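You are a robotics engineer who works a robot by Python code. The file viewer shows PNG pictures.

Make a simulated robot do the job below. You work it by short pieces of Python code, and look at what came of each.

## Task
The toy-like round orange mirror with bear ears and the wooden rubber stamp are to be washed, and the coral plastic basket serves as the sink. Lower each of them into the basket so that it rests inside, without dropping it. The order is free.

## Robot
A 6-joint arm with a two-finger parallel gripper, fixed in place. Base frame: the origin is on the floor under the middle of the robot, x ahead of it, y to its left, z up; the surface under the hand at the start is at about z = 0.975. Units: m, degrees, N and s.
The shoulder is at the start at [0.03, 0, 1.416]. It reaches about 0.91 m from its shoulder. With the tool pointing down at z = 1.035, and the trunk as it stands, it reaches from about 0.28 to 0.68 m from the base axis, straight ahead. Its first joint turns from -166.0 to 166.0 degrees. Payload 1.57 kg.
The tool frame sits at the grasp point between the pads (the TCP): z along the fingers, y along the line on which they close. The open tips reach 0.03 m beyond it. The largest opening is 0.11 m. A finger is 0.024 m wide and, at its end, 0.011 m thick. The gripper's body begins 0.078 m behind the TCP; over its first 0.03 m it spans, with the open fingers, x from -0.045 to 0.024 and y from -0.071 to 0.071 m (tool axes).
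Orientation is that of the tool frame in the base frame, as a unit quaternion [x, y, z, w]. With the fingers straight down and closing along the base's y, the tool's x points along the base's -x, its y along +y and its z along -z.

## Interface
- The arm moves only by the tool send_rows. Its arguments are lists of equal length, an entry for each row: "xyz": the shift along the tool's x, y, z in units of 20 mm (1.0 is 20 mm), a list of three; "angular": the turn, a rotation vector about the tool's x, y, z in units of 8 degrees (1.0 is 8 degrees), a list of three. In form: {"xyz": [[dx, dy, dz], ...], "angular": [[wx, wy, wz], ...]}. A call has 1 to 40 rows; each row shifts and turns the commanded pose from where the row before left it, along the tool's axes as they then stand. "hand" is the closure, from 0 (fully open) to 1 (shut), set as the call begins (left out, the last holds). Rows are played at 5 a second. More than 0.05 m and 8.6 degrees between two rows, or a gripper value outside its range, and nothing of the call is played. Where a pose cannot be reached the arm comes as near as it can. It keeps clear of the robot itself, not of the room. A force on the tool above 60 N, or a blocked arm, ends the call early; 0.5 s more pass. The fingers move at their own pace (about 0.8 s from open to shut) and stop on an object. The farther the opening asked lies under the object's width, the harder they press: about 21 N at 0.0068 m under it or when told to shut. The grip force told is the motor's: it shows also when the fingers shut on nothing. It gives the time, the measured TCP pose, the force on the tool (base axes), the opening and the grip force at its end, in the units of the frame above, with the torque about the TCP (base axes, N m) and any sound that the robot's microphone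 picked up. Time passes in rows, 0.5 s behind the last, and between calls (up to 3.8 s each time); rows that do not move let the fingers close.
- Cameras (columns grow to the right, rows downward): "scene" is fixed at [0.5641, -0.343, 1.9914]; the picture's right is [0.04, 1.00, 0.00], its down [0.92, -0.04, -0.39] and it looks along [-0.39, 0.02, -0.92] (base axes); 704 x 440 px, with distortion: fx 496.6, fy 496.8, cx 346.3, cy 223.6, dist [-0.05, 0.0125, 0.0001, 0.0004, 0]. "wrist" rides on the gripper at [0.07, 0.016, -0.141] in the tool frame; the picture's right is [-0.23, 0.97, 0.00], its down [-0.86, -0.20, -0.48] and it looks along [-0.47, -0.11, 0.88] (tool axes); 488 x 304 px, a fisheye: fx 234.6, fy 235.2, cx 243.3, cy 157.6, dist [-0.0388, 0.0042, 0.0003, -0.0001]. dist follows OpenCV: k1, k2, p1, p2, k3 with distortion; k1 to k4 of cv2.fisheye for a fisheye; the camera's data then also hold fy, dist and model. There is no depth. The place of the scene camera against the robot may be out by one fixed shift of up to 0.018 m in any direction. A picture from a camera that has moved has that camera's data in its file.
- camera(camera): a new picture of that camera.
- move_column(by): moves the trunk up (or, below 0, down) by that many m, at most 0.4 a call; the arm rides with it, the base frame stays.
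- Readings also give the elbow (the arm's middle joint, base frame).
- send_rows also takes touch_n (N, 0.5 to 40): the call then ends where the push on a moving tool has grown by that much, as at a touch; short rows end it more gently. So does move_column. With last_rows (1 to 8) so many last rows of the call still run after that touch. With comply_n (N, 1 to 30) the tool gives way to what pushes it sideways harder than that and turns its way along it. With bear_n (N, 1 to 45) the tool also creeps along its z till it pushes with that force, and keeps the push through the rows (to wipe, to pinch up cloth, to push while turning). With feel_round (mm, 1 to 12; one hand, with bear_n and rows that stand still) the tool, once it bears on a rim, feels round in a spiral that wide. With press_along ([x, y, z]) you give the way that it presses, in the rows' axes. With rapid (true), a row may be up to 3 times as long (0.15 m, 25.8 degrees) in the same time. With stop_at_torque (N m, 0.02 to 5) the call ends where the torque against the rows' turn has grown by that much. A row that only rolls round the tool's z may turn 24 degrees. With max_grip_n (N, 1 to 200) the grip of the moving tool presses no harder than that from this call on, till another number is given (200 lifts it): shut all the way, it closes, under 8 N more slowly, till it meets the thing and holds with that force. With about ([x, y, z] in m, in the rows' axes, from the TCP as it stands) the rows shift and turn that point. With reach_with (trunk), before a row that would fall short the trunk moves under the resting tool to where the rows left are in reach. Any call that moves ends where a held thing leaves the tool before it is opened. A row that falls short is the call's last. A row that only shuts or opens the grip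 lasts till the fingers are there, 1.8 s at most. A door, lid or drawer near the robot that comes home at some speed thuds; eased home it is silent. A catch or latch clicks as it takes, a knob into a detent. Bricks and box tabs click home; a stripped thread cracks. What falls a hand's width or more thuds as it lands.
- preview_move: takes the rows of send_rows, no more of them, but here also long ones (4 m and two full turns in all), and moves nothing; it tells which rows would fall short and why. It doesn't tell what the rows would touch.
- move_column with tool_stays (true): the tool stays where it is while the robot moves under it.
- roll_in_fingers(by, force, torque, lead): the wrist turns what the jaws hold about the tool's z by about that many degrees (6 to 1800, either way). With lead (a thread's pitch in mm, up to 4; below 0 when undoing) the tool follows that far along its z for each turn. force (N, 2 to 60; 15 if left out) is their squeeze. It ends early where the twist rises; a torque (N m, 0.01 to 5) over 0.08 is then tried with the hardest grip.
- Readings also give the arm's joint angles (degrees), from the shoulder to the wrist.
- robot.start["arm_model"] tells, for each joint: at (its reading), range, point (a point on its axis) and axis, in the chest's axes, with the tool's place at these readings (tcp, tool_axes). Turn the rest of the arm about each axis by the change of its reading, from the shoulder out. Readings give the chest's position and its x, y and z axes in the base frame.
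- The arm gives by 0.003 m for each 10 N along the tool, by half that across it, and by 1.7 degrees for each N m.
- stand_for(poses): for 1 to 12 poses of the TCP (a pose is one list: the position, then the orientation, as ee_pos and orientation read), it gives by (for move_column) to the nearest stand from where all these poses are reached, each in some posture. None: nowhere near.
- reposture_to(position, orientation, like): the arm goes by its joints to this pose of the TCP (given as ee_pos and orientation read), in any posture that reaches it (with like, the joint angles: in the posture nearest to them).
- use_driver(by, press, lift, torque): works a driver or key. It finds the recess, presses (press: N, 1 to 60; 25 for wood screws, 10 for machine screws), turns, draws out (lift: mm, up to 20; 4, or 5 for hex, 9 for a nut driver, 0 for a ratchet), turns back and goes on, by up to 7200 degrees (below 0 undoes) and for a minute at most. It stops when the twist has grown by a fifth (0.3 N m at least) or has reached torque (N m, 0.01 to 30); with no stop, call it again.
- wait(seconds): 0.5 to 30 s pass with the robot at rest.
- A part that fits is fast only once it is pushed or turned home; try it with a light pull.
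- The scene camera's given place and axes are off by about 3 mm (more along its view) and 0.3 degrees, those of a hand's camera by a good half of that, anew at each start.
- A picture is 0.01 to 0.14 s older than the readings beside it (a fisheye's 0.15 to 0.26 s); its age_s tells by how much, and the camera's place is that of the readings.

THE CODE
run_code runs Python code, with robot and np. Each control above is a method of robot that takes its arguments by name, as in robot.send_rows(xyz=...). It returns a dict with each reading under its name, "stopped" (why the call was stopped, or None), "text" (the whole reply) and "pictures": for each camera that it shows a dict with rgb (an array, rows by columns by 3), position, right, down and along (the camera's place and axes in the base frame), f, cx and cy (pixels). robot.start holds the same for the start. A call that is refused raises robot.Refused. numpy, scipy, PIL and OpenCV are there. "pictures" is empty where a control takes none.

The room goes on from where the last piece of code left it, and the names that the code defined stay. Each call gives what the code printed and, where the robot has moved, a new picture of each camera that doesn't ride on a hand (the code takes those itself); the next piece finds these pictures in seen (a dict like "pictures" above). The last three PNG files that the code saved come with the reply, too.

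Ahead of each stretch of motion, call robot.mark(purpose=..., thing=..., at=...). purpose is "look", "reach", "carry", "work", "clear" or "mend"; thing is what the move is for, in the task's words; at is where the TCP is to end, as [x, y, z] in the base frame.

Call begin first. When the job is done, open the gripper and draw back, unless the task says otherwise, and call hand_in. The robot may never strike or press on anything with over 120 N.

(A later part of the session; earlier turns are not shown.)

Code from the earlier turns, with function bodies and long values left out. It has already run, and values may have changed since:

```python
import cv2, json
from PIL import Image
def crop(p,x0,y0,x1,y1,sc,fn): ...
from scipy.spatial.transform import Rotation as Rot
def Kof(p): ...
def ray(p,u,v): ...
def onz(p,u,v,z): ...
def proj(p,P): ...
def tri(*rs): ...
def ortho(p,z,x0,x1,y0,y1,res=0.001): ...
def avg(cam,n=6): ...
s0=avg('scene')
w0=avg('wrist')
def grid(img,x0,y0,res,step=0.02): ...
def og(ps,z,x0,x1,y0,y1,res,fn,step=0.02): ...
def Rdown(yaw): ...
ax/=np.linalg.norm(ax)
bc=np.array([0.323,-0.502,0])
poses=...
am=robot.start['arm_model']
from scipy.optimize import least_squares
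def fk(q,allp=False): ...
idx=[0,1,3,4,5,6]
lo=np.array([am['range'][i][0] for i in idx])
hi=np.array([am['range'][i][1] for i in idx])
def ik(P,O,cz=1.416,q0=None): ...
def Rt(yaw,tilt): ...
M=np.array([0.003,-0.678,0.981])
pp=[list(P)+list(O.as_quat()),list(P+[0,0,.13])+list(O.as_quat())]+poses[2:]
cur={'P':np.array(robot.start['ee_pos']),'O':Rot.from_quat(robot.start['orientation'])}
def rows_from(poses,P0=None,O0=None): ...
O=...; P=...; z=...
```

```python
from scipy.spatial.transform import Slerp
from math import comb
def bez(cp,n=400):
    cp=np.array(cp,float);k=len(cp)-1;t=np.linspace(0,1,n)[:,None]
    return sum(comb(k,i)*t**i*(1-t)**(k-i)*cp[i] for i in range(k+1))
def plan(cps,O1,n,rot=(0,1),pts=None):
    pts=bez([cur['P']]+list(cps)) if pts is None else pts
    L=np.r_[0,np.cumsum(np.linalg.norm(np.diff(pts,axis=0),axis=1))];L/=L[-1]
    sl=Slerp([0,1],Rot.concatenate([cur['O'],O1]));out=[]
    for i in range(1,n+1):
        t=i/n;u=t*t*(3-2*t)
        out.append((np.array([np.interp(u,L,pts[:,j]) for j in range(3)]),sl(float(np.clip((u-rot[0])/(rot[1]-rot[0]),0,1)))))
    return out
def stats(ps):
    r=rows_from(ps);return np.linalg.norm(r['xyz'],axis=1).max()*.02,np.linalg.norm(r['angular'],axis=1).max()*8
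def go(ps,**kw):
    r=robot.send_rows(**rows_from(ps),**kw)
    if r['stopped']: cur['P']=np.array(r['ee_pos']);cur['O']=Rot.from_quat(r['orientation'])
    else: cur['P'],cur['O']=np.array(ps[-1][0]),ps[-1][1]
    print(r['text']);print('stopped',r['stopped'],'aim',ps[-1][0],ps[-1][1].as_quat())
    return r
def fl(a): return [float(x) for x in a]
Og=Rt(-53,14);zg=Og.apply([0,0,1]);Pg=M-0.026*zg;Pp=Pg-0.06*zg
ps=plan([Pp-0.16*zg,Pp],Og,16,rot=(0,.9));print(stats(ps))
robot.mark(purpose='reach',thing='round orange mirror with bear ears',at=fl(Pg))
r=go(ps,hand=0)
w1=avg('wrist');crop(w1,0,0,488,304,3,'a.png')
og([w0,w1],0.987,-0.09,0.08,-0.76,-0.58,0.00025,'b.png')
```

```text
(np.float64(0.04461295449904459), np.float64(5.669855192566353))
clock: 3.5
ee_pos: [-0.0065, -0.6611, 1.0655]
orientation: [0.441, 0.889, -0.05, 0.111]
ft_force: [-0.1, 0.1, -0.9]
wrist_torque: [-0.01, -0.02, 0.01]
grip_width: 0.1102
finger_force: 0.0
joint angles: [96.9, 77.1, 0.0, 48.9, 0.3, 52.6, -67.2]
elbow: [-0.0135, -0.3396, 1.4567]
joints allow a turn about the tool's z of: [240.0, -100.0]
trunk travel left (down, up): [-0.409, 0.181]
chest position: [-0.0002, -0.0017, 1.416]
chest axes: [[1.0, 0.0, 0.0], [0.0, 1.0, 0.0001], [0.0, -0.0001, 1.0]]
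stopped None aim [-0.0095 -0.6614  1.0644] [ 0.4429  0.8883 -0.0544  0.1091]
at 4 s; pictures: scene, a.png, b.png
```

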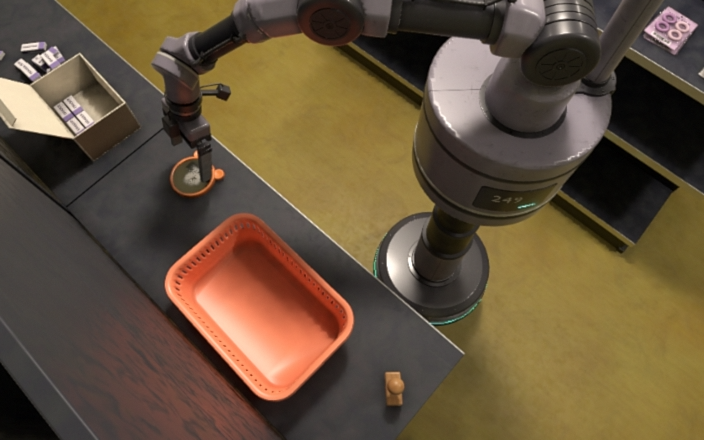

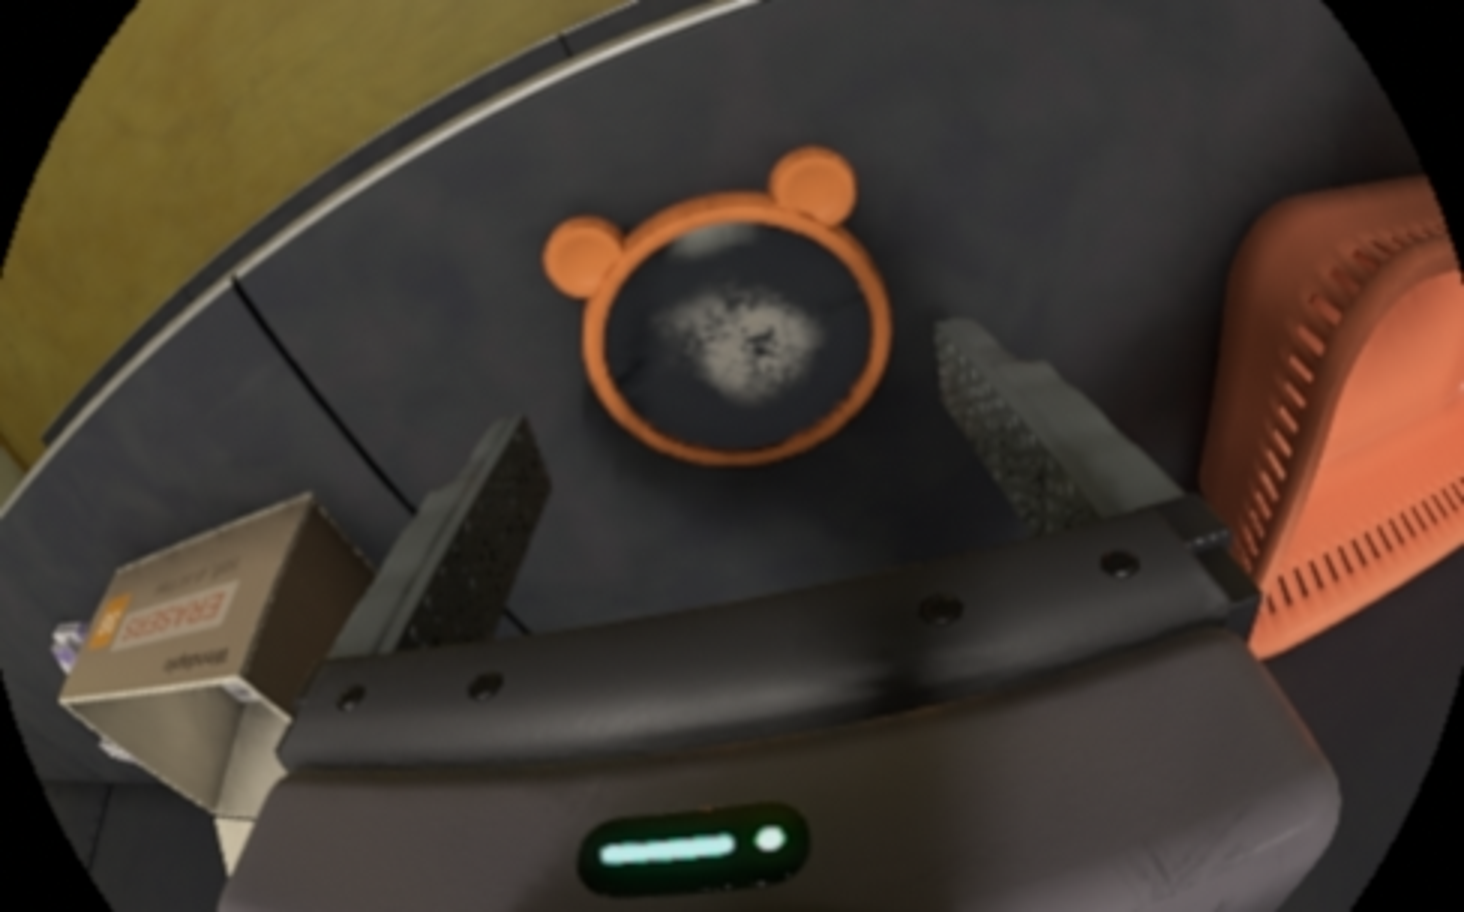

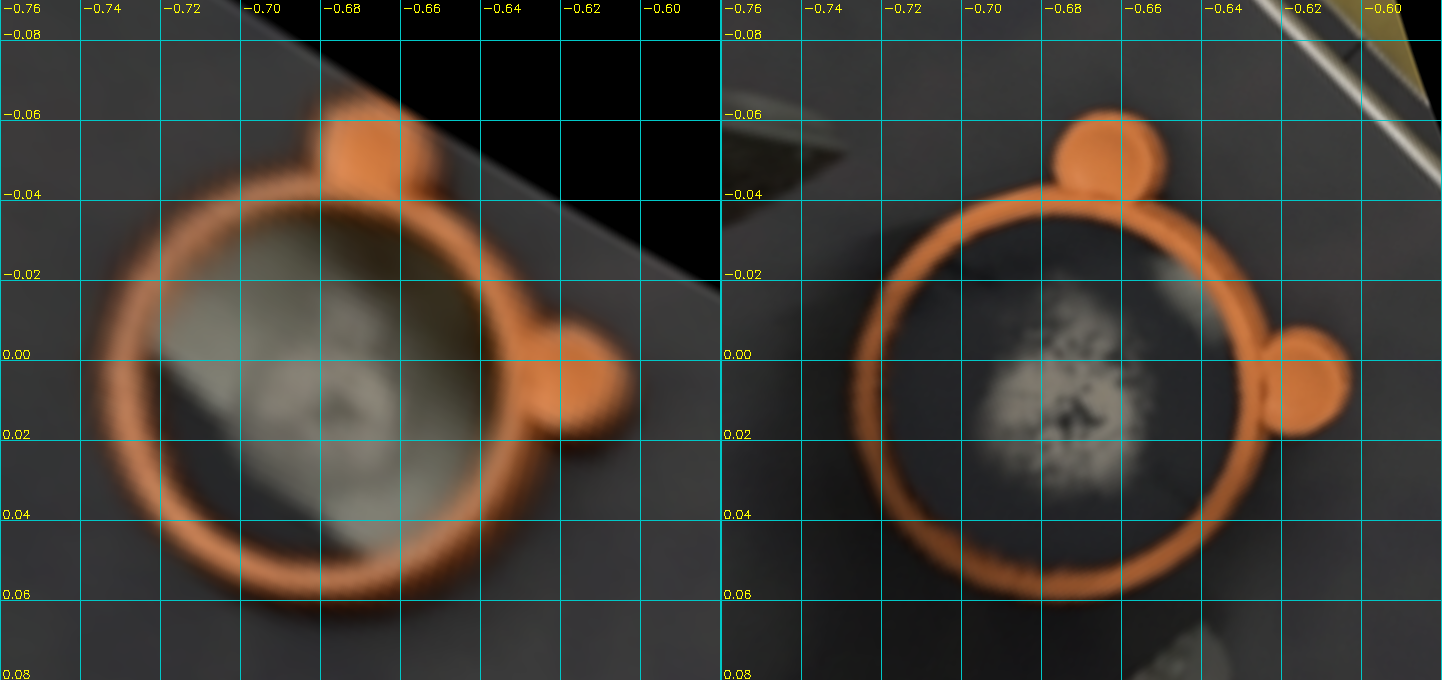

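```python
rr=robot.camera(camera='wrist');print(rr['text'],list(rr.keys()))
w1=avg('wrist');print({k:v for k,v in w1.items() if k!='rgb'})
O0=Rot.from_quat(robot.start['orientation']);cam_t=O0.inv().apply(w0['position']-np.array(robot.start['ee_pos']))
def camR(p): return Rot.from_matrix(np.stack([p['right'],p['down'],p['along']],1))
cam_R=O0.inv()*camR(w0);print(cam_t)
def toolpose(p):
    O=camR(p)*cam_R.inv();return p['position']-O.apply(cam_t),O
P1,O1=toolpose(w1);print(P1,O1.as_quat())
def tool_pt(p,u,v,zt):
    P,O=toolpose(p);o,d=ray(p,u,v);o=O.inv().apply(o-P);d=O.inv().apply(d);return o+d*(zt-o[2])/d[2]
for uv in [(268,350),(323,492),(1093,168),(1108,322)]:
    print(tool_pt(w0,130+uv[0]/6-.5,80+uv[1]/6-.5,0.03))
from scipy.ndimage import map_coordinates
def ringfit(p,z,c,excl=(70,190)):
    im=p['rgb'].astype(float);f=im[...,0]-im[...,2]
    ins=[];outs=[]
    for a in np.arange(0,360,4):
        rs=np.arange(0.038,0.062,0.0001);d=np.array([np.cos(np.radians(a)),np.sin(np.radians(a))])
        uv=proj(p,np.c_[c+rs[:,None]*d,np.full(len(rs),z)]);v=map_coordinates(f,[uv[:,1],uv[:,0]],order=1)
        k=np.where(v>v.max()/2)[0]
        if v.max()<30: continue
        ins.append(c+rs[k[0]]*d)
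        if not excl[0]<a<excl[1]: outs.append(c+rs[k[-1]]*d)
    res=[]
    for q in (ins,outs):
        q=np.array(q);r=least_squares(lambda x:np.linalg.norm(q-x[:2],axis=1)-x[2],[*c,0.05],loss='soft_l1',f_scale=0.0005);res.append(r.x)
    return res
for z in [0.98,0.985,0.99,0.995,1.0]:
    print(z)
    for nm,p,uv in [('w0',w0,(81,29)),('w1',w1,(245,110)),('s0',s0,(192,176))]:
        print('  ',nm,*ringfit(p,z,onz(p,*uv,z)[:2]))
crop(w1,160,35,330,175,7,'a.png')
```

```text
taken ['stopped', 'text', 'taken', 'pictures']
{'position': array([-0.0563, -0.5697,  1.1856]), 'right': array([0.9089, 0.4123, 0.0634]), 'down': array([ 0.2685, -0.6944,  0.6676]), 'along': array([ 0.3192, -0.5898, -0.7418]), 'f': 234.6, 'cx': 243.3, 'cy': 157.6, 'fy': 235.2, 'dist': array([-0.0388,  0.0042,  0.0003, -0.0001]), 'model': 'fisheye', 'age_s': 0.181}
[ 0.0689  0.0166 -0.1412]
[-0.0079 -0.6593  1.0649] [ 0.4421  0.8888 -0.0499  0.1098]
[ 0.0089 -0.0556  0.03  ]
[-0.014  -0.0556  0.03  ]
[0.009  0.0574 0.03  ]
[-0.0131  0.057   0.03  ]
0.98
   w0 [ 0.0042 -0.6845  0.0439] [ 0.0023 -0.6832  0.0573]
   w1 [ 0.0106 -0.6789  0.0465] [ 0.0107 -0.6792  0.0535]
   s0 [-0.0042 -0.6768  0.0432] [-0.0044 -0.6758  0.0548]
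0.985
   w0 [ 0.006  -0.6807  0.0434] [ 0.004  -0.6795  0.0566]
   w1 [ 0.0089 -0.6762  0.0454] [ 0.009  -0.6765  0.0522]
   s0 [-0.0014 -0.6752  0.043 ] [-0.0016 -0.6741  0.0545]
0.99
   w0 [ 0.0077 -0.677   0.0429] [ 0.0058 -0.6758  0.056 ]
   w1 [ 0.0073 -0.6736  0.0442] [ 0.0074 -0.6739  0.0509]
   s0 [ 0.0014 -0.6735  0.0428] [ 0.0012 -0.6725  0.0543]
0.995
   w0 [ 0.0095 -0.6733  0.0424] [ 0.0077 -0.6721  0.0554]
   w1 [ 0.0055 -0.6707  0.0432] [ 0.0058 -0.6712  0.0496]
   s0 [ 0.0042 -0.6719  0.0426] [ 0.004  -0.6709  0.054 ]
1.0
   w0 [ 0.0113 -0.6696  0.0419] [ 0.0094 -0.6684  0.0547]
   w1 [ 0.0037 -0.6678  0.0422] [ 0.0042 -0.6685  0.0483]
   s0 [ 0.007  -0.6702  0.0424] [ 0.0068 -0.6692  0.0537]
at 4 s; pictures: a.png
```

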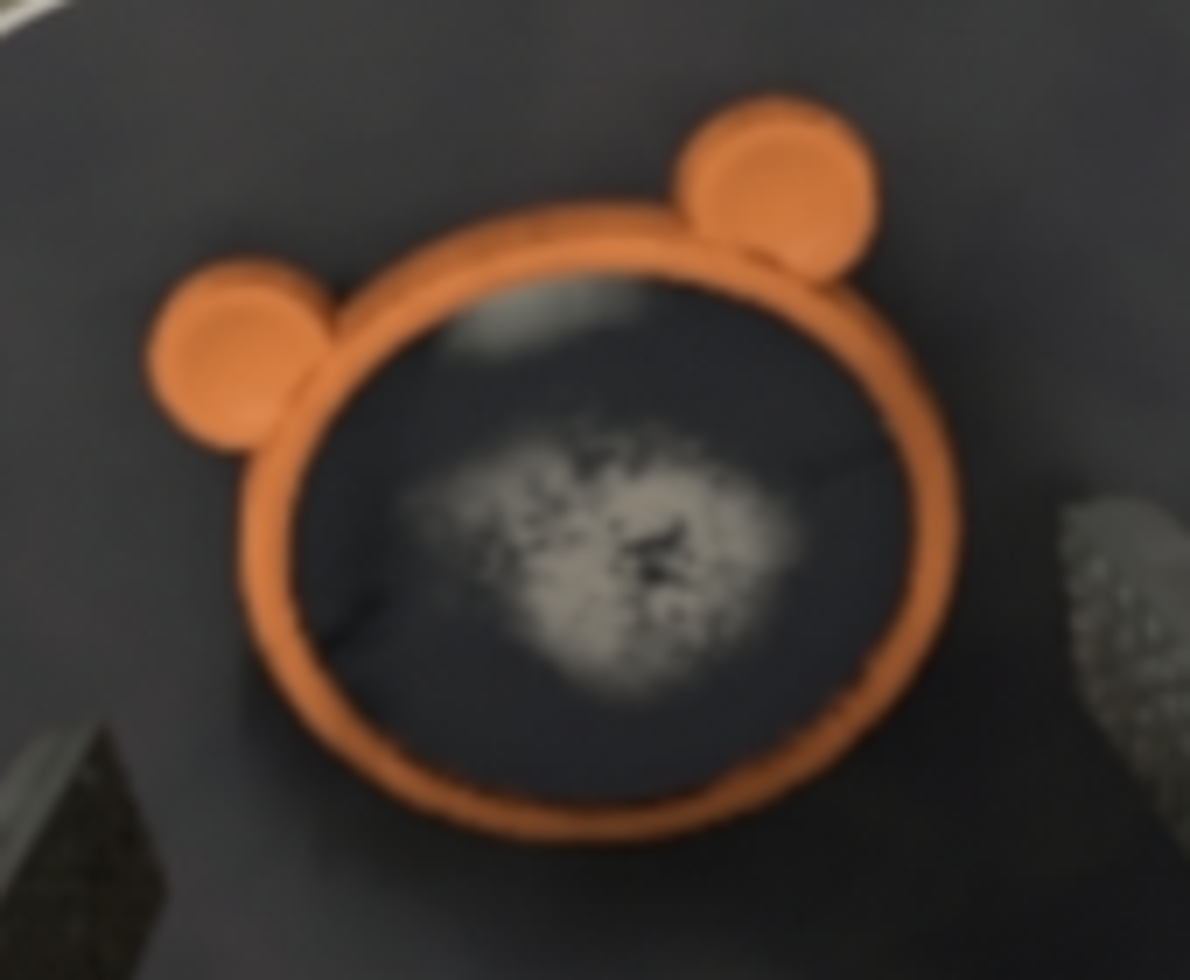

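```python
M=np.array([0.006,-0.6735,0.984]);Pg=M+0.0047*zg-0.03*zg
robot.mark(purpose='reach',thing='round orange mirror with bear ears',at=fl(Pg))
r=go(plan([Pg-0.02*zg],Og,5))
w2=avg('wrist');crop(w2,140,35,350,195,6,'a.png')
P2,O2=toolpose(w2);print(P2,O2.as_quat(),O2.as_matrix())
for z in [0.985,0.99,0.995]:
    print(z,*ringfit(w1,z,M[:2]));f=ringfit(w2,z,M[:2]);print(z,*f,'tool',O2.inv().apply(np.r_[f[1][:2],z]-P2))
```

```text
clock: 5.0
ee_pos: [0.0014, -0.6654, 1.0271]
orientation: [0.441, 0.889, -0.051, 0.111]
ft_force: [-0.4, 0.3, -0.3]
wrist_torque: [0.01, 0.0, -0.02]
grip_width: 0.1102
finger_force: 0.1
joint angles: [96.1, 83.2, 0.0, 42.8, 0.2, 52.3, -66.2]
elbow: [-0.0075, -0.3402, 1.4209]
joints allow a turn about the tool's z of: [230.0, -100.0]
trunk travel left (down, up): [-0.409, 0.181]
chest position: [-0.0001, -0.0016, 1.416]
chest axes: [[1.0, 0.0, -0.0001], [0.0, 1.0, 0.0001], [0.0001, -0.0001, 1.0]]
stopped None aim [-0.0006 -0.6647  1.028 ] [ 0.4429  0.8883 -0.0544  0.1091]
[-0.0002 -0.6641  1.0282] [ 0.4418  0.8888 -0.0517  0.1107] [[-0.5852  0.7967  0.1512]
 [ 0.7738  0.6044 -0.1897]
 [-0.2425  0.006  -0.9701]]
0.985 [ 0.0089 -0.6762  0.0454] [ 0.009  -0.6765  0.0522]
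0.985 [ 0.0089 -0.6786  0.0459] [ 0.0094 -0.6792  0.0528] tool [-0.0068 -0.0017  0.0462]
0.99 [ 0.0073 -0.6736  0.0442] [ 0.0075 -0.6739  0.0508]
0.99 [ 0.0071 -0.6754  0.0445] [ 0.0076 -0.676   0.0512] tool [-0.0045 -0.0012  0.0405]
0.995 [ 0.0057 -0.6709  0.0431] [ 0.0058 -0.6713  0.0495]
0.995 [ 0.0053 -0.6722  0.043 ] [ 0.0059 -0.6729  0.0495] tool [-0.0023 -0.0007  0.0347]
at 5 s; pictures: scene, a.png
```

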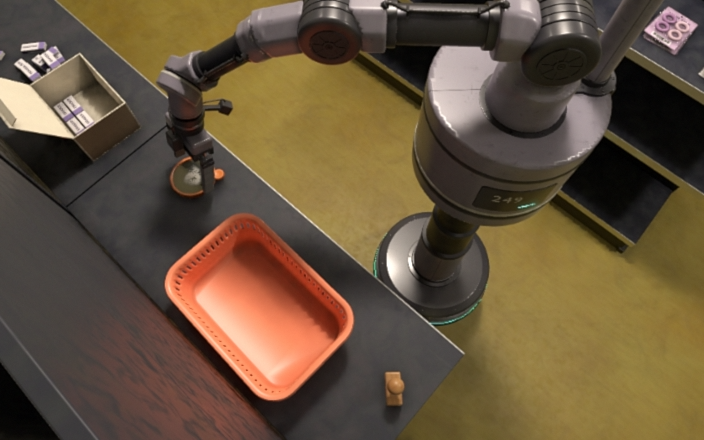

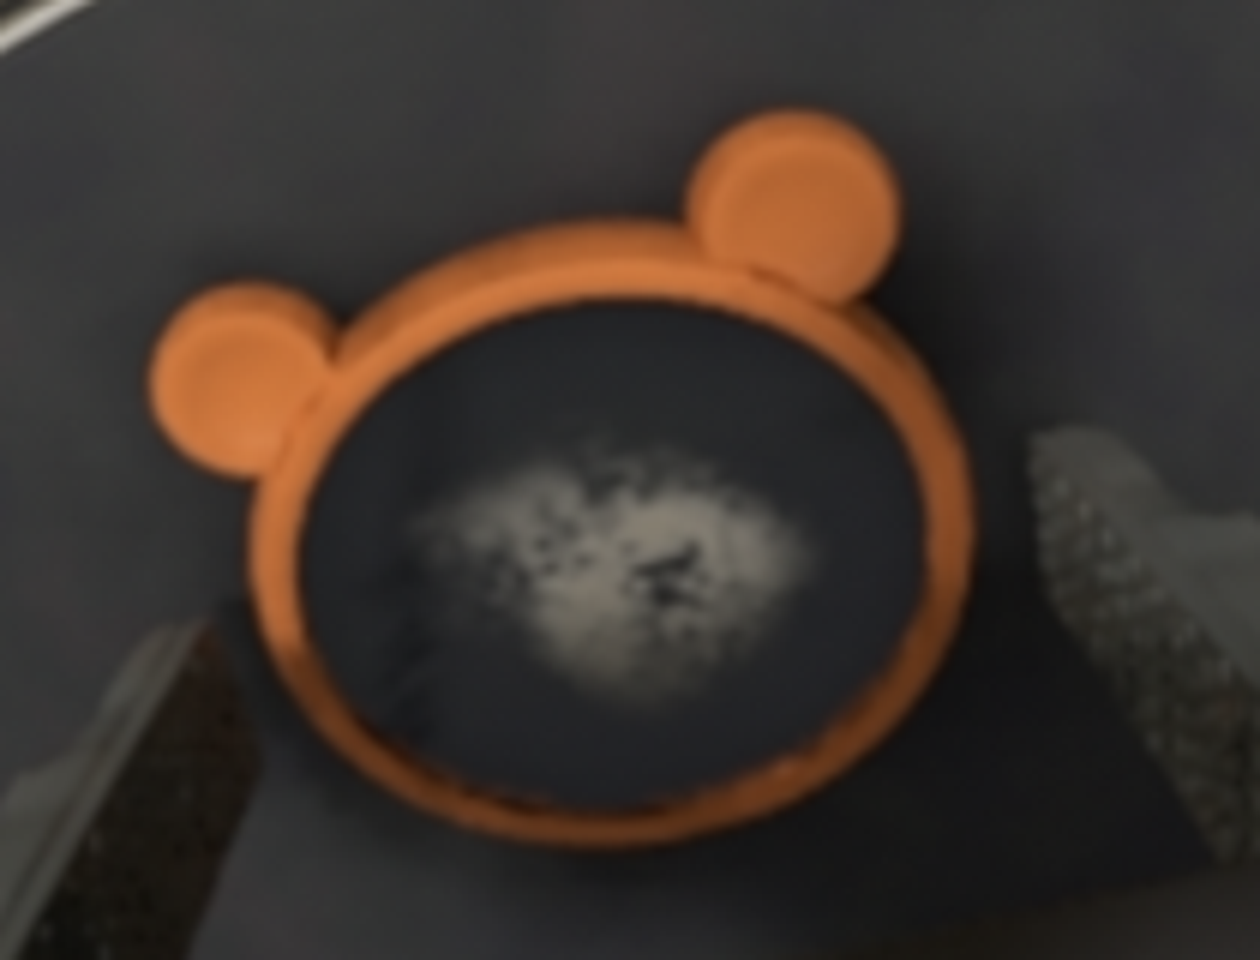

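```python
Pg=Pg+Og.apply([0,-0.0018,0])
robot.mark(purpose='reach',thing='round orange mirror with bear ears',at=fl(Pg))
r=go(plan([Pg-0.015*zg,Pg],Og,5),touch_n=3)
w3=avg('wrist');crop(w3,140,35,350,195,6,'a.png')
P2,O2=toolpose(w3);print(P2)
for z in [0.985,0.99,0.995]:
    f=ringfit(w3,z,M[:2]);print(z,*f,'tool',O2.inv().apply(np.r_[f[1][:2],z]-P2))
```

```text
clock: 6.5
ee_pos: [0.0029, -0.6687, 1.0085]
orientation: [0.441, 0.889, -0.051, 0.112]
ft_force: [0.4, -0.2, 0.8]
wrist_torque: [0.03, 0.01, 0.01]
grip_width: 0.1102
finger_force: 0.1
joint angles: [95.9, 87.6, 0.0, 36.9, -0.6, 53.9, -66.0]
elbow: [-0.0057, -0.3479, 1.3946]
joints allow a turn about the tool's z of: [230.0, -100.0]
trunk travel left (down, up): [-0.409, 0.181]
chest position: [-0.0002, -0.0015, 1.416]
chest axes: [[1.0, 0.0, 0.0], [0.0, 1.0, 0.0], [0.0, 0.0, 1.0]]
stopped None aim [ 0.0009 -0.6697  1.0085] [ 0.4429  0.8883 -0.0544  0.1091]
[ 0.0022 -0.667   1.0092]
0.985 [ 0.0097 -0.6781  0.0462] [ 0.0101 -0.6789  0.0531] tool [-0.0079 -0.001   0.0269]
0.99 [ 0.0078 -0.6746  0.0446] [ 0.0082 -0.6754  0.0512] tool [-0.0053 -0.0004  0.0211]
0.995 [ 0.0058 -0.6711  0.043 ] [ 0.0063 -0.6719  0.0493] tool [-0.0027  0.0002  0.0153]
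at 6 s; pictures: scene, a.png
```

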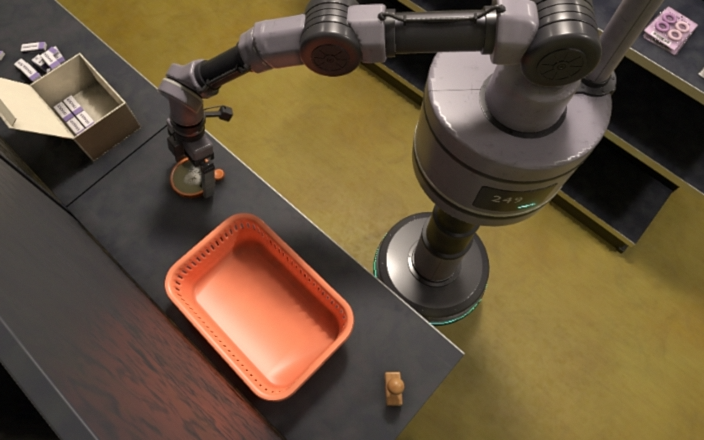

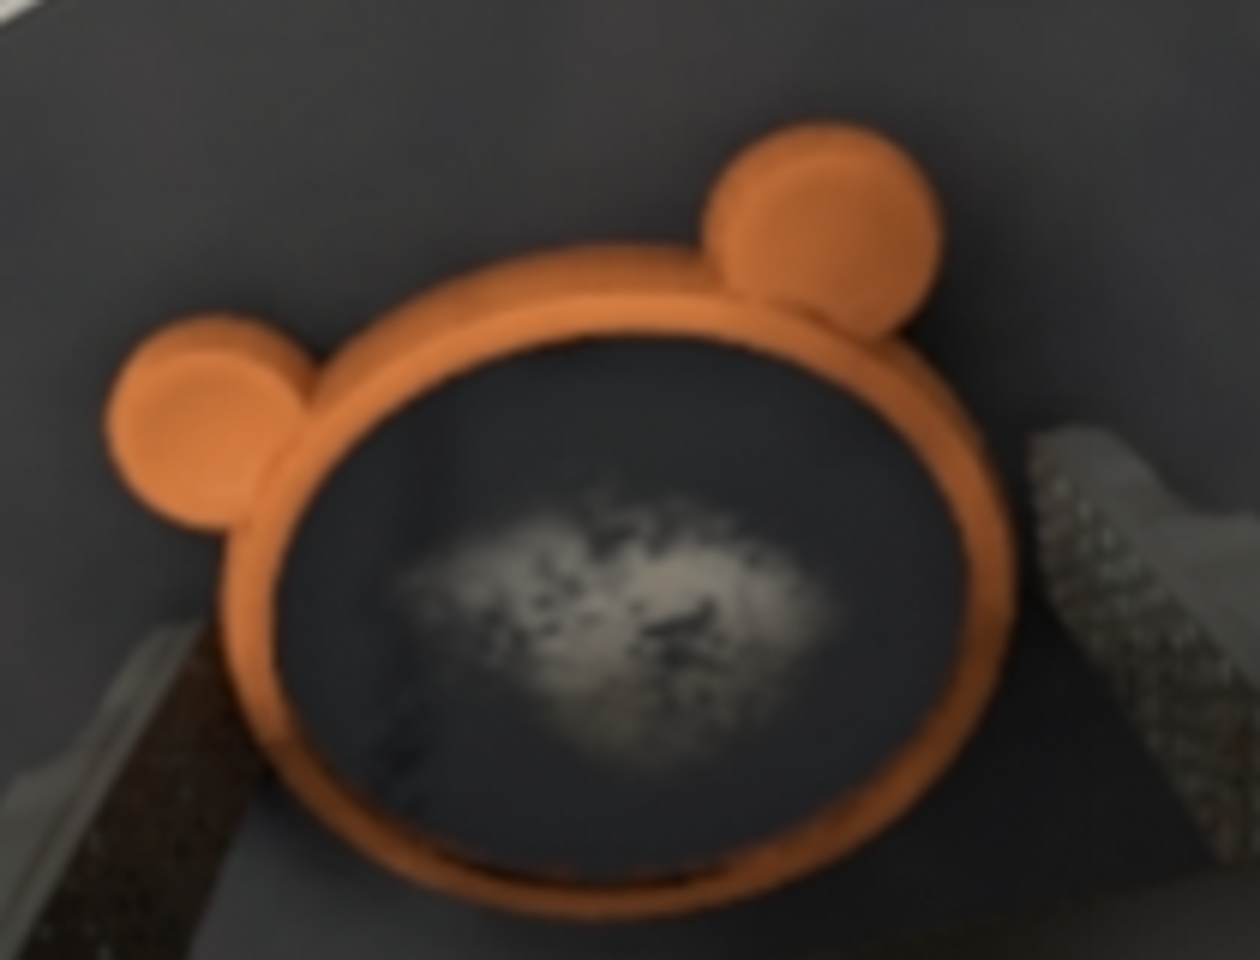

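```python
hold=lambda n:[(cur['P'],cur['O'])]*n
r=go(hold(3),hand=1,max_grip_n=16)
Pgrip=np.array(r['ee_pos'])
w4=avg('wrist');crop(w4,140,35,350,195,6,'a.png')
```

```text
clock: 7.7
ee_pos: [0.0028, -0.6688, 1.0084]
orientation: [0.441, 0.889, -0.052, 0.111]
ft_force: [-0.2, 0.2, -1.4]
mean force: [0.15, -0.09, -0.07]
wrist_torque: [-0.02, 0.0, 0.01]
grip_width: 0.1054
finger_force: 14.7
joint angles: [95.9, 87.6, 0.0, 36.9, -0.6, 53.9, -66.0]
elbow: [-0.0057, -0.3479, 1.3946]
joints allow a turn about the tool's z of: [230.0, -100.0]
trunk travel left (down, up): [-0.409, 0.181]
chest position: [-0.0002, -0.0015, 1.416]
chest axes: [[1.0, 0.0, 0.0], [0.0, 1.0, 0.0], [0.0, 0.0, 1.0]]
stopped None aim [ 0.0009 -0.6697  1.0085] [ 0.4429  0.8883 -0.0544  0.1091]
at 8 s; pictures: scene, a.png
```

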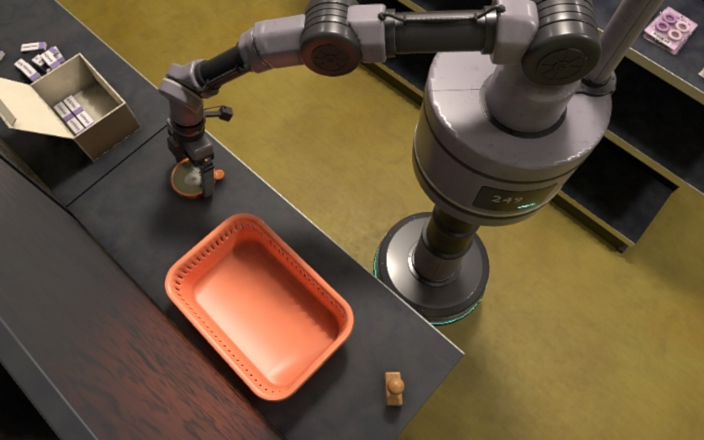

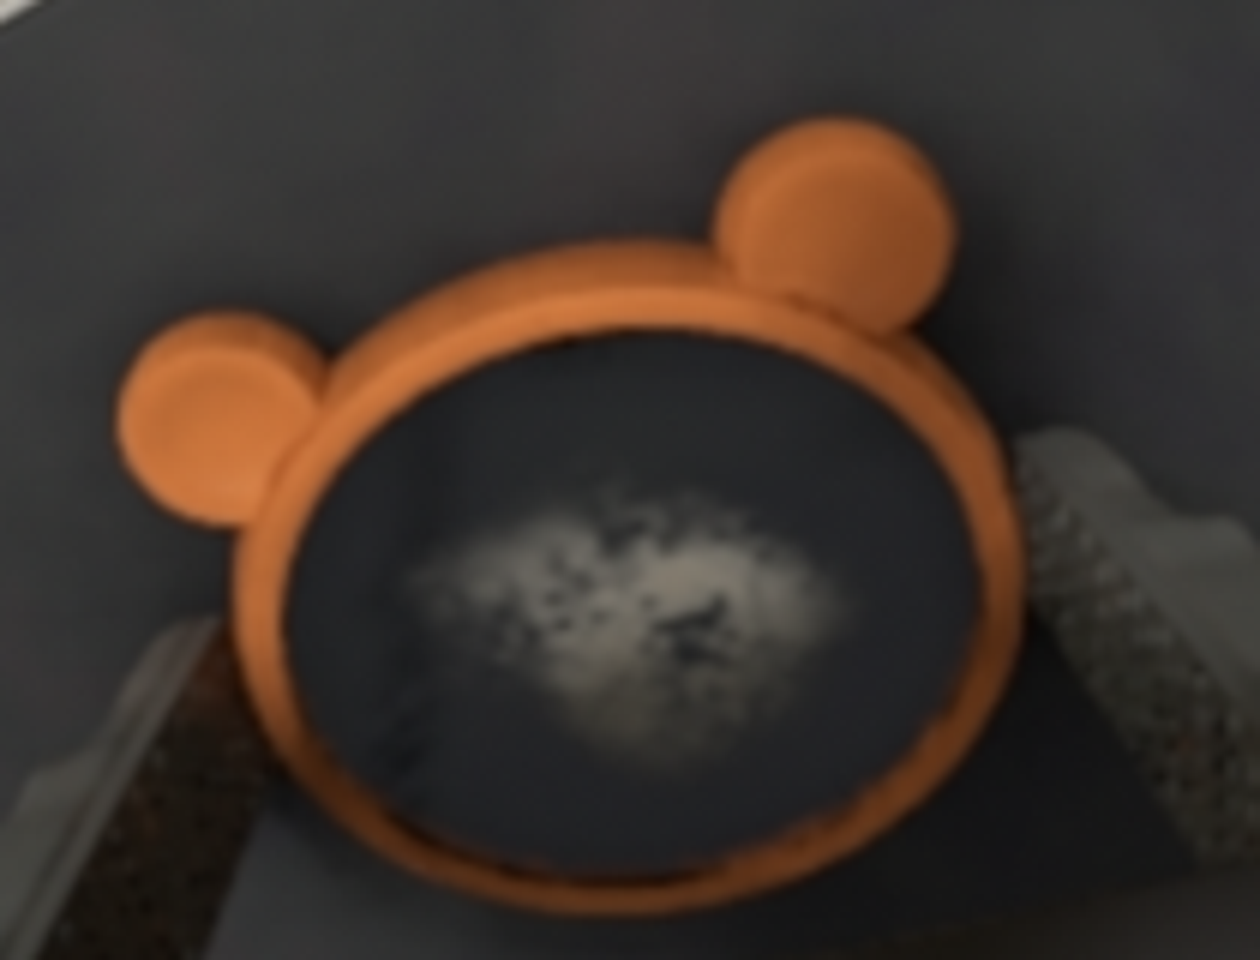

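```python
for z in [0.975,0.98,0.985,0.99]:
    print(z,[onz(w4,140+u/6-.5,35+v/6-.5,z)[:2] for u,v in [(560,250),(570,295),(578,335),(685,875),(690,910)]])
ay=np.array([-ax[1],ax[0],0])
def rrect(c,a,b,rad,z,ax=ax,n=12):
    ay=np.array([-ax[1],ax[0],0]);out=[]
    for sx,sy,a0 in [(1,1,0),(-1,1,90),(-1,-1,180),(1,-1,270)]:
        for t in np.radians(np.linspace(a0,a0+90,n)):
            out.append(np.array([c[0],c[1],z])+ax*(sx*(a-rad)+rad*np.cos(t))+ay*(sy*(b-rad)+rad*np.sin(t)))
    out.append(out[0]);o=[]
    for p,q in zip(out,out[1:]):
        m=max(1,int(np.linalg.norm(q-p)/0.005));o+=[p+(q-p)*i/m for i in range(m)]
    return np.array(o)
def over(p,pts,sc=2):
    im=cv2.resize(p['rgb'],None,fx=sc,fy=sc,interpolation=cv2.INTER_CUBIC)
    for u,v in proj(p,pts): cv2.circle(im,(int((u+.5)*sc),int((v+.5)*sc)),1,(0,255,0),-1)
    return im
pts=np.vstack([rrect([0.326,-0.503],0.172,0.12,0.045,1.075),rrect([0.326,-0.503],0.14,0.088,0.03,0.977)])
Image.fromarray(np.vstack([over(w0,pts),over(w1,pts)])).save('a.png')
Image.fromarray(over(s0,pts-[0.006,0,0])).save('b.png')
```

```text
0.975 [array([-0.0181, -0.6337]), array([-0.0147, -0.6387]), array([-0.0116, -0.6432]), array([ 0.0427, -0.7247]), array([ 0.0474, -0.7323])]
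0.98 [array([-0.019 , -0.6319]), array([-0.0157, -0.6367]), array([-0.0128, -0.6411]), array([ 0.0398, -0.7199]), array([ 0.0443, -0.7273])]
0.985 [array([-0.0199, -0.63  ]), array([-0.0167, -0.6347]), array([-0.0139, -0.639 ]), array([ 0.0369, -0.7151]), array([ 0.0413, -0.7223])]
0.99 [array([-0.0209, -0.6282]), array([-0.0178, -0.6327]), array([-0.015 , -0.6368]), array([ 0.034 , -0.7104]), array([ 0.0383, -0.7172])]
at 8 s; pictures: a.png, b.png
```

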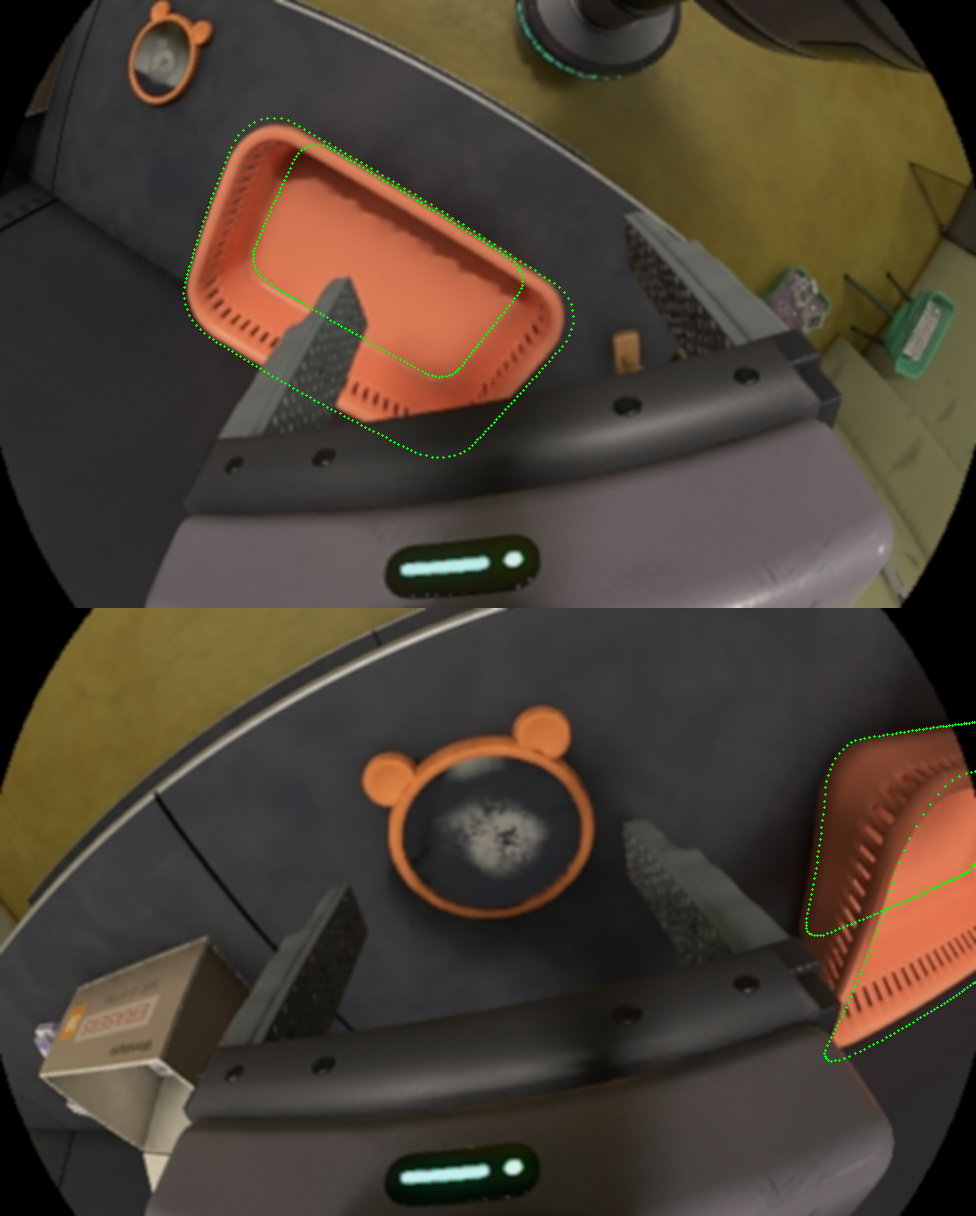

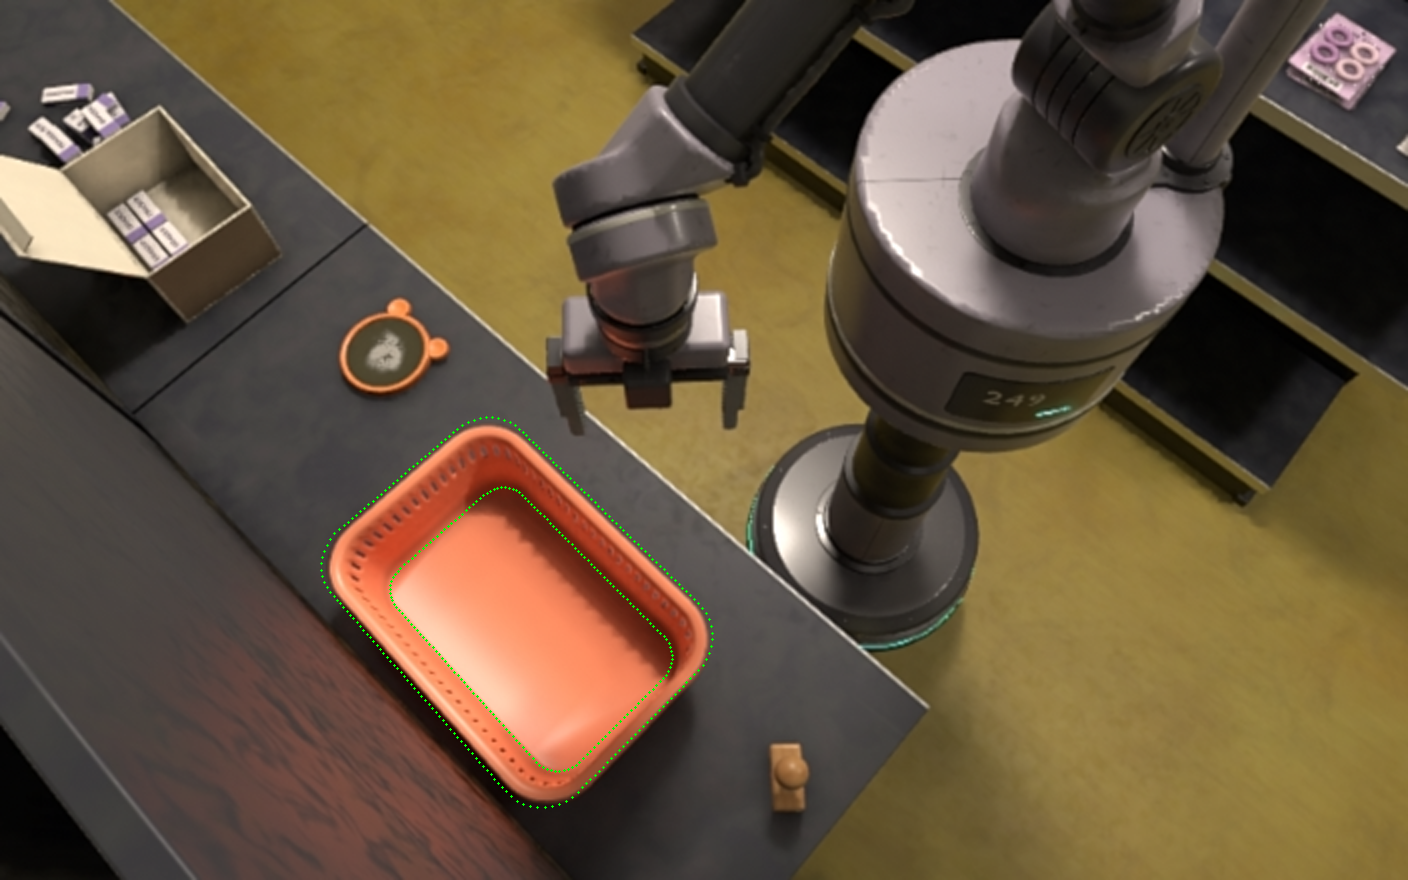

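```python
bc=np.array([0.326,-0.503,0]);Ob=Rt(-47.3,14);zb=Ob.apply([0,0,1])
Mb=bc-0.045*ax-0.004*ay+[0,0,0.984+0.003];Pb=Mb-0.0253*zb
robot.mark(purpose='carry',thing='round orange mirror with bear ears',at=fl(Pb))
r=go(plan([cur['P']+[0,0,0.02]],Og,4))
w5=avg('wrist');crop(w5,140,35,350,195,6,'a.png')
```

```text
clock: 8.7
ee_pos: [0.003, -0.6705, 1.0284]
orientation: [0.441, 0.889, -0.052, 0.111]
ft_force: [-0.2, -0.2, -0.6]
wrist_torque: [-0.03, -0.01, -0.03]
grip_width: 0.1054
finger_force: 15.1
joint angles: [95.9, 84.4, 0.0, 40.1, -0.7, 53.9, -66.0]
elbow: [-0.0046, -0.3424, 1.4133]
joints allow a turn about the tool's z of: [230.0, -100.0]
trunk travel left (down, up): [-0.409, 0.181]
chest position: [-0.0002, -0.0016, 1.416]
chest axes: [[1.0, 0.0, 0.0], [0.0, 1.0, 0.0001], [0.0, -0.0001, 1.0]]
stopped None aim [ 0.0009 -0.6697  1.0285] [ 0.4429  0.8883 -0.0544  0.1091]
at 9 s; pictures: scene, a.png
```

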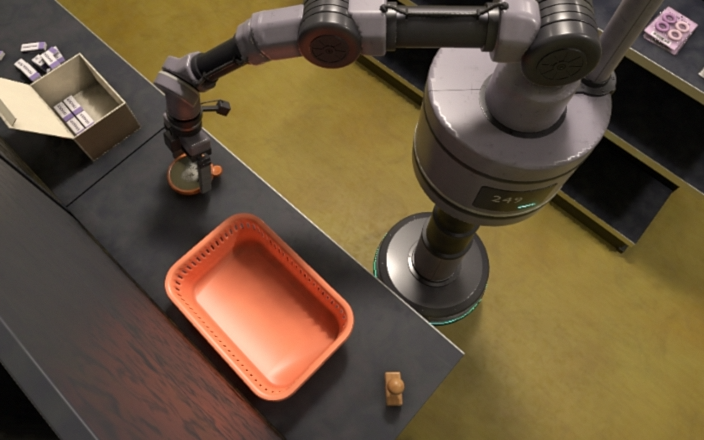

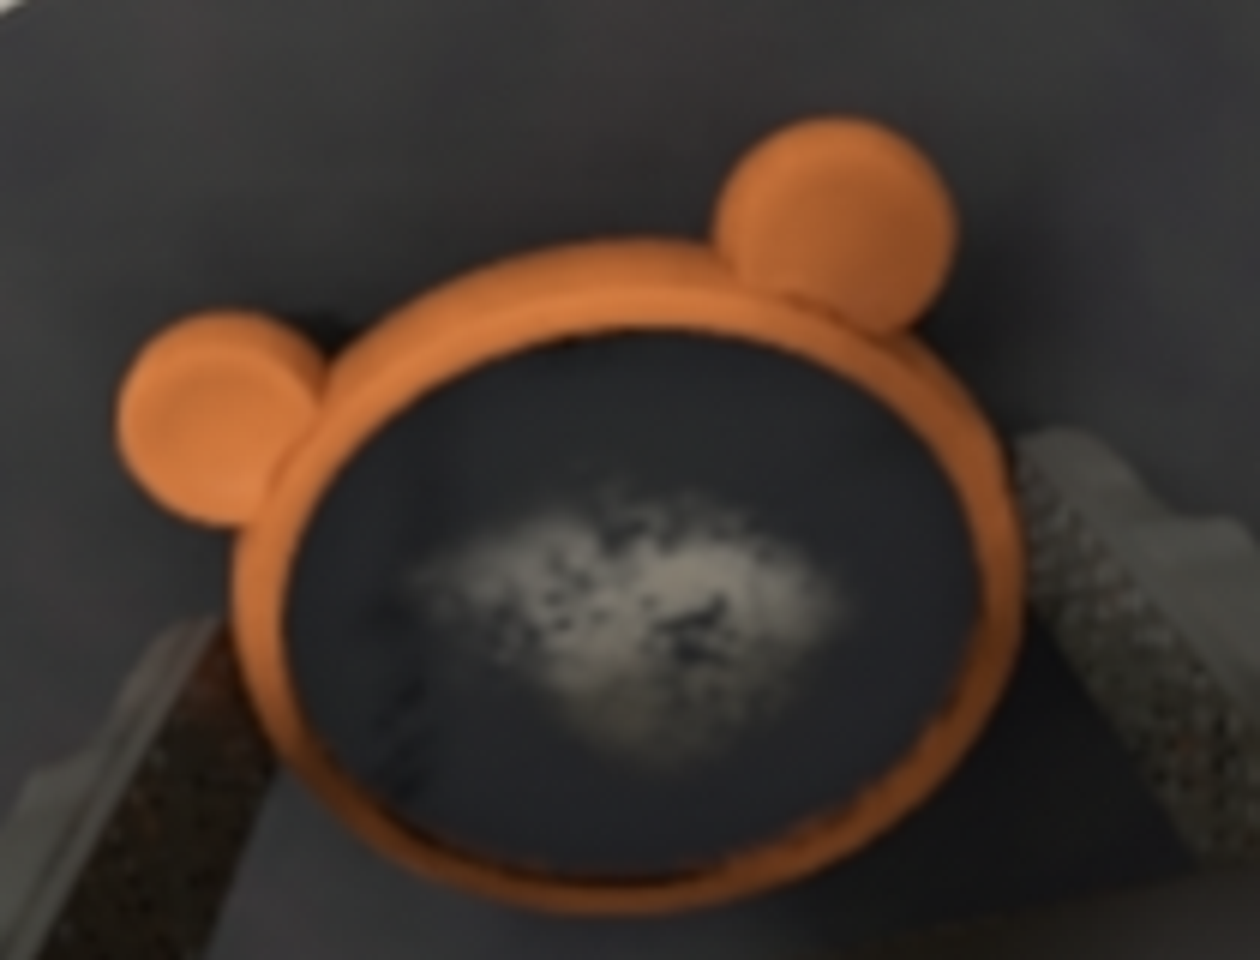

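```python
from scipy.spatial import cKDTree
bpts=np.vstack([rrect(bc,0.167,0.115,0.045,1.075),rrect(bc,0.153,0.101,0.035,1.075)]+[rrect(bc,0.14+0.013*t,0.088+0.013*t,0.032,0.977+0.098*t) for t in np.linspace(0,1,12)])
btree=cKDTree(bpts)
def handpts(wd=0.11):
    o=[]
    for sy in(-1,1):
        for x in(-.012,.012):
            for z in np.linspace(-.078,.03,10): o.append([x,sy*(wd/2+.013),z])
    for y in np.linspace(-.071,.071,8):
        for x in(-.045,.024): o.append([x,y,-.078])
    o+= [[.09,.016,-.125],[.05,.016,-.125]]
    return np.array(o)
def clear(ps,tp): return np.array([btree.query(O.apply(tp)+P)[0].min() for P,O in ps])
an=np.linspace(0,2*np.pi,24);ring=np.c_[np.cos(an),np.sin(an),0*an]
mw=np.vstack([[M[0],M[1],.975]+ring*.053,np.array([-.051,-.662,.975])+ring*.014,np.array([.005,-.614,.975])+ring*.014])
mt=Og.inv().apply(mw-Pg)
Pe=Pb+[0,0,0.018]
ps=plan([cur['P']+[0.005,0.005,0.185],Pe+[-0.01,0,0.2],Pe],Ob,20,rot=(.1,.8))
cl=clear(ps,np.vstack([handpts(),mt]));print(stats(ps),cl,max(p[0][2] for p in ps))
pv=robot.preview_move(**rows_from(ps))['text'];print(pv)
if cl.min()>0.018 and 'every row' in pv:
    r=go(ps)
    w6=avg('wrist');crop(w6,0,0,488,304,3,'a.png')
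```

```text
(np.float64(0.035921516144277764), np.float64(0.6086785714285792)) [0.1185 0.1176 0.1151 0.1093 0.0984 0.0823 0.0675 0.0592 0.0618 0.0649
 0.0622 0.0526 0.0367 0.0184 0.0206 0.0278 0.0301 0.0305 0.0299 0.0295] 1.1734620790420203
every row is in reach
clock: 13.0
ee_pos: [0.2931, -0.5329, 1.0302]
orientation: [0.397, 0.91, -0.046, 0.111]
ft_force: [-0.7, 0.4, -0.2]
wrist_torque: [-0.03, 0.02, -0.01]
grip_width: 0.1054
finger_force: 15.2
joint angles: [65.5, 68.1, 0.0, 78.2, 6.5, 24.4, -35.9]
elbow: [0.1681, -0.3032, 1.5105]
joints allow a turn about the tool's z of: [210.0, -130.0]
trunk travel left (down, up): [-0.409, 0.181]
chest position: [-0.0001, -0.0017, 1.416]
chest axes: [[1.0, 0.0, -0.0001], [0.0, 1.0, 0.0002], [0.0001, -0.0002, 1.0]]
stopped None aim [ 0.2915 -0.532   1.0295] [ 0.3982  0.9092 -0.0489  0.1116]
at 13 s; pictures: scene, a.png
```

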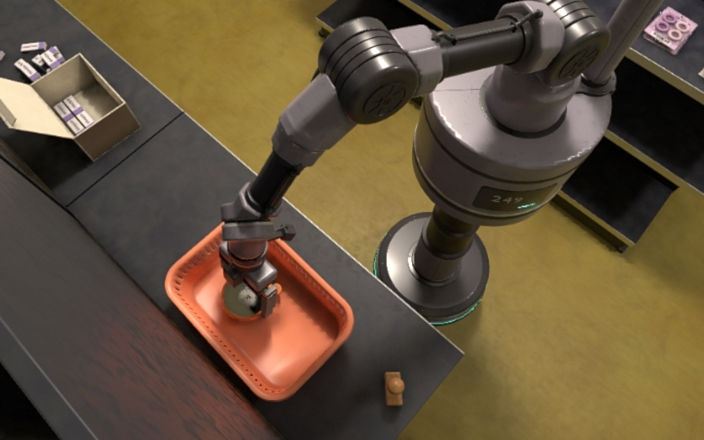

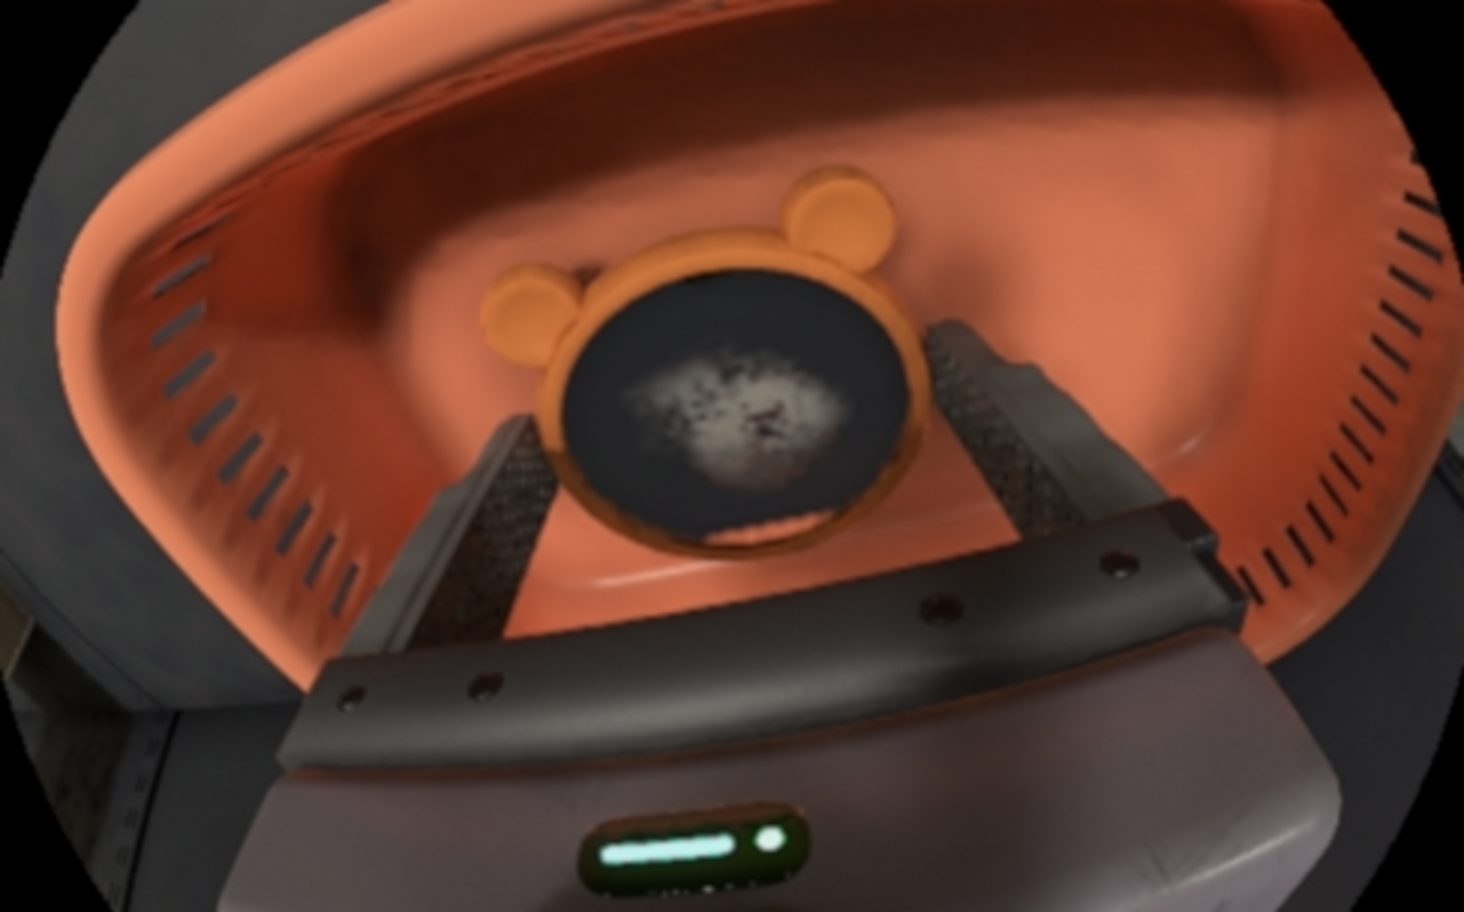

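```python
P=cur['P'].copy()
ps=[(P-[0,0,d],Ob) for d in np.cumsum([.004,.004,.003,.002,.002,.002,.002,.002,.002])]
r=go(ps,touch_n=2.5)
w6=avg('wrist');crop(w6,0,0,488,304,3,'a.png')
```

```text
clock: 15.2
ee_pos: [0.293, -0.5331, 1.0146]
orientation: [0.397, 0.91, -0.045, 0.112]
ft_force: [0.2, 0.0, 1.0]
wrist_torque: [0.01, -0.04, 0.01]
grip_width: 0.1054
finger_force: 14.5
joint angles: [65.6, 70.6, 0.0, 76.7, 7.6, 23.3, -36.5]
elbow: [0.1674, -0.3057, 1.4931]
joints allow a turn about the tool's z of: [210.0, -130.0]
trunk travel left (down, up): [-0.409, 0.181]
chest position: [-0.0002, -0.0014, 1.416]
chest axes: [[1.0, 0.0, 0.0], [0.0, 1.0, -0.0001], [0.0, 0.0001, 1.0]]
stopped in row 8: the force on the tool changed by as much as was asked; the commanded pose now lies on the row's line, as far along as the tool got
stopped stopped in row 8: the force on the tool changed by as much as was asked; the commanded pose now lies on the row's line, as far along as the tool got aim [ 0.2915 -0.532   1.0065] [ 0.3982  0.9092 -0.0489  0.1116]
at 15 s; pictures: scene, a.png
```

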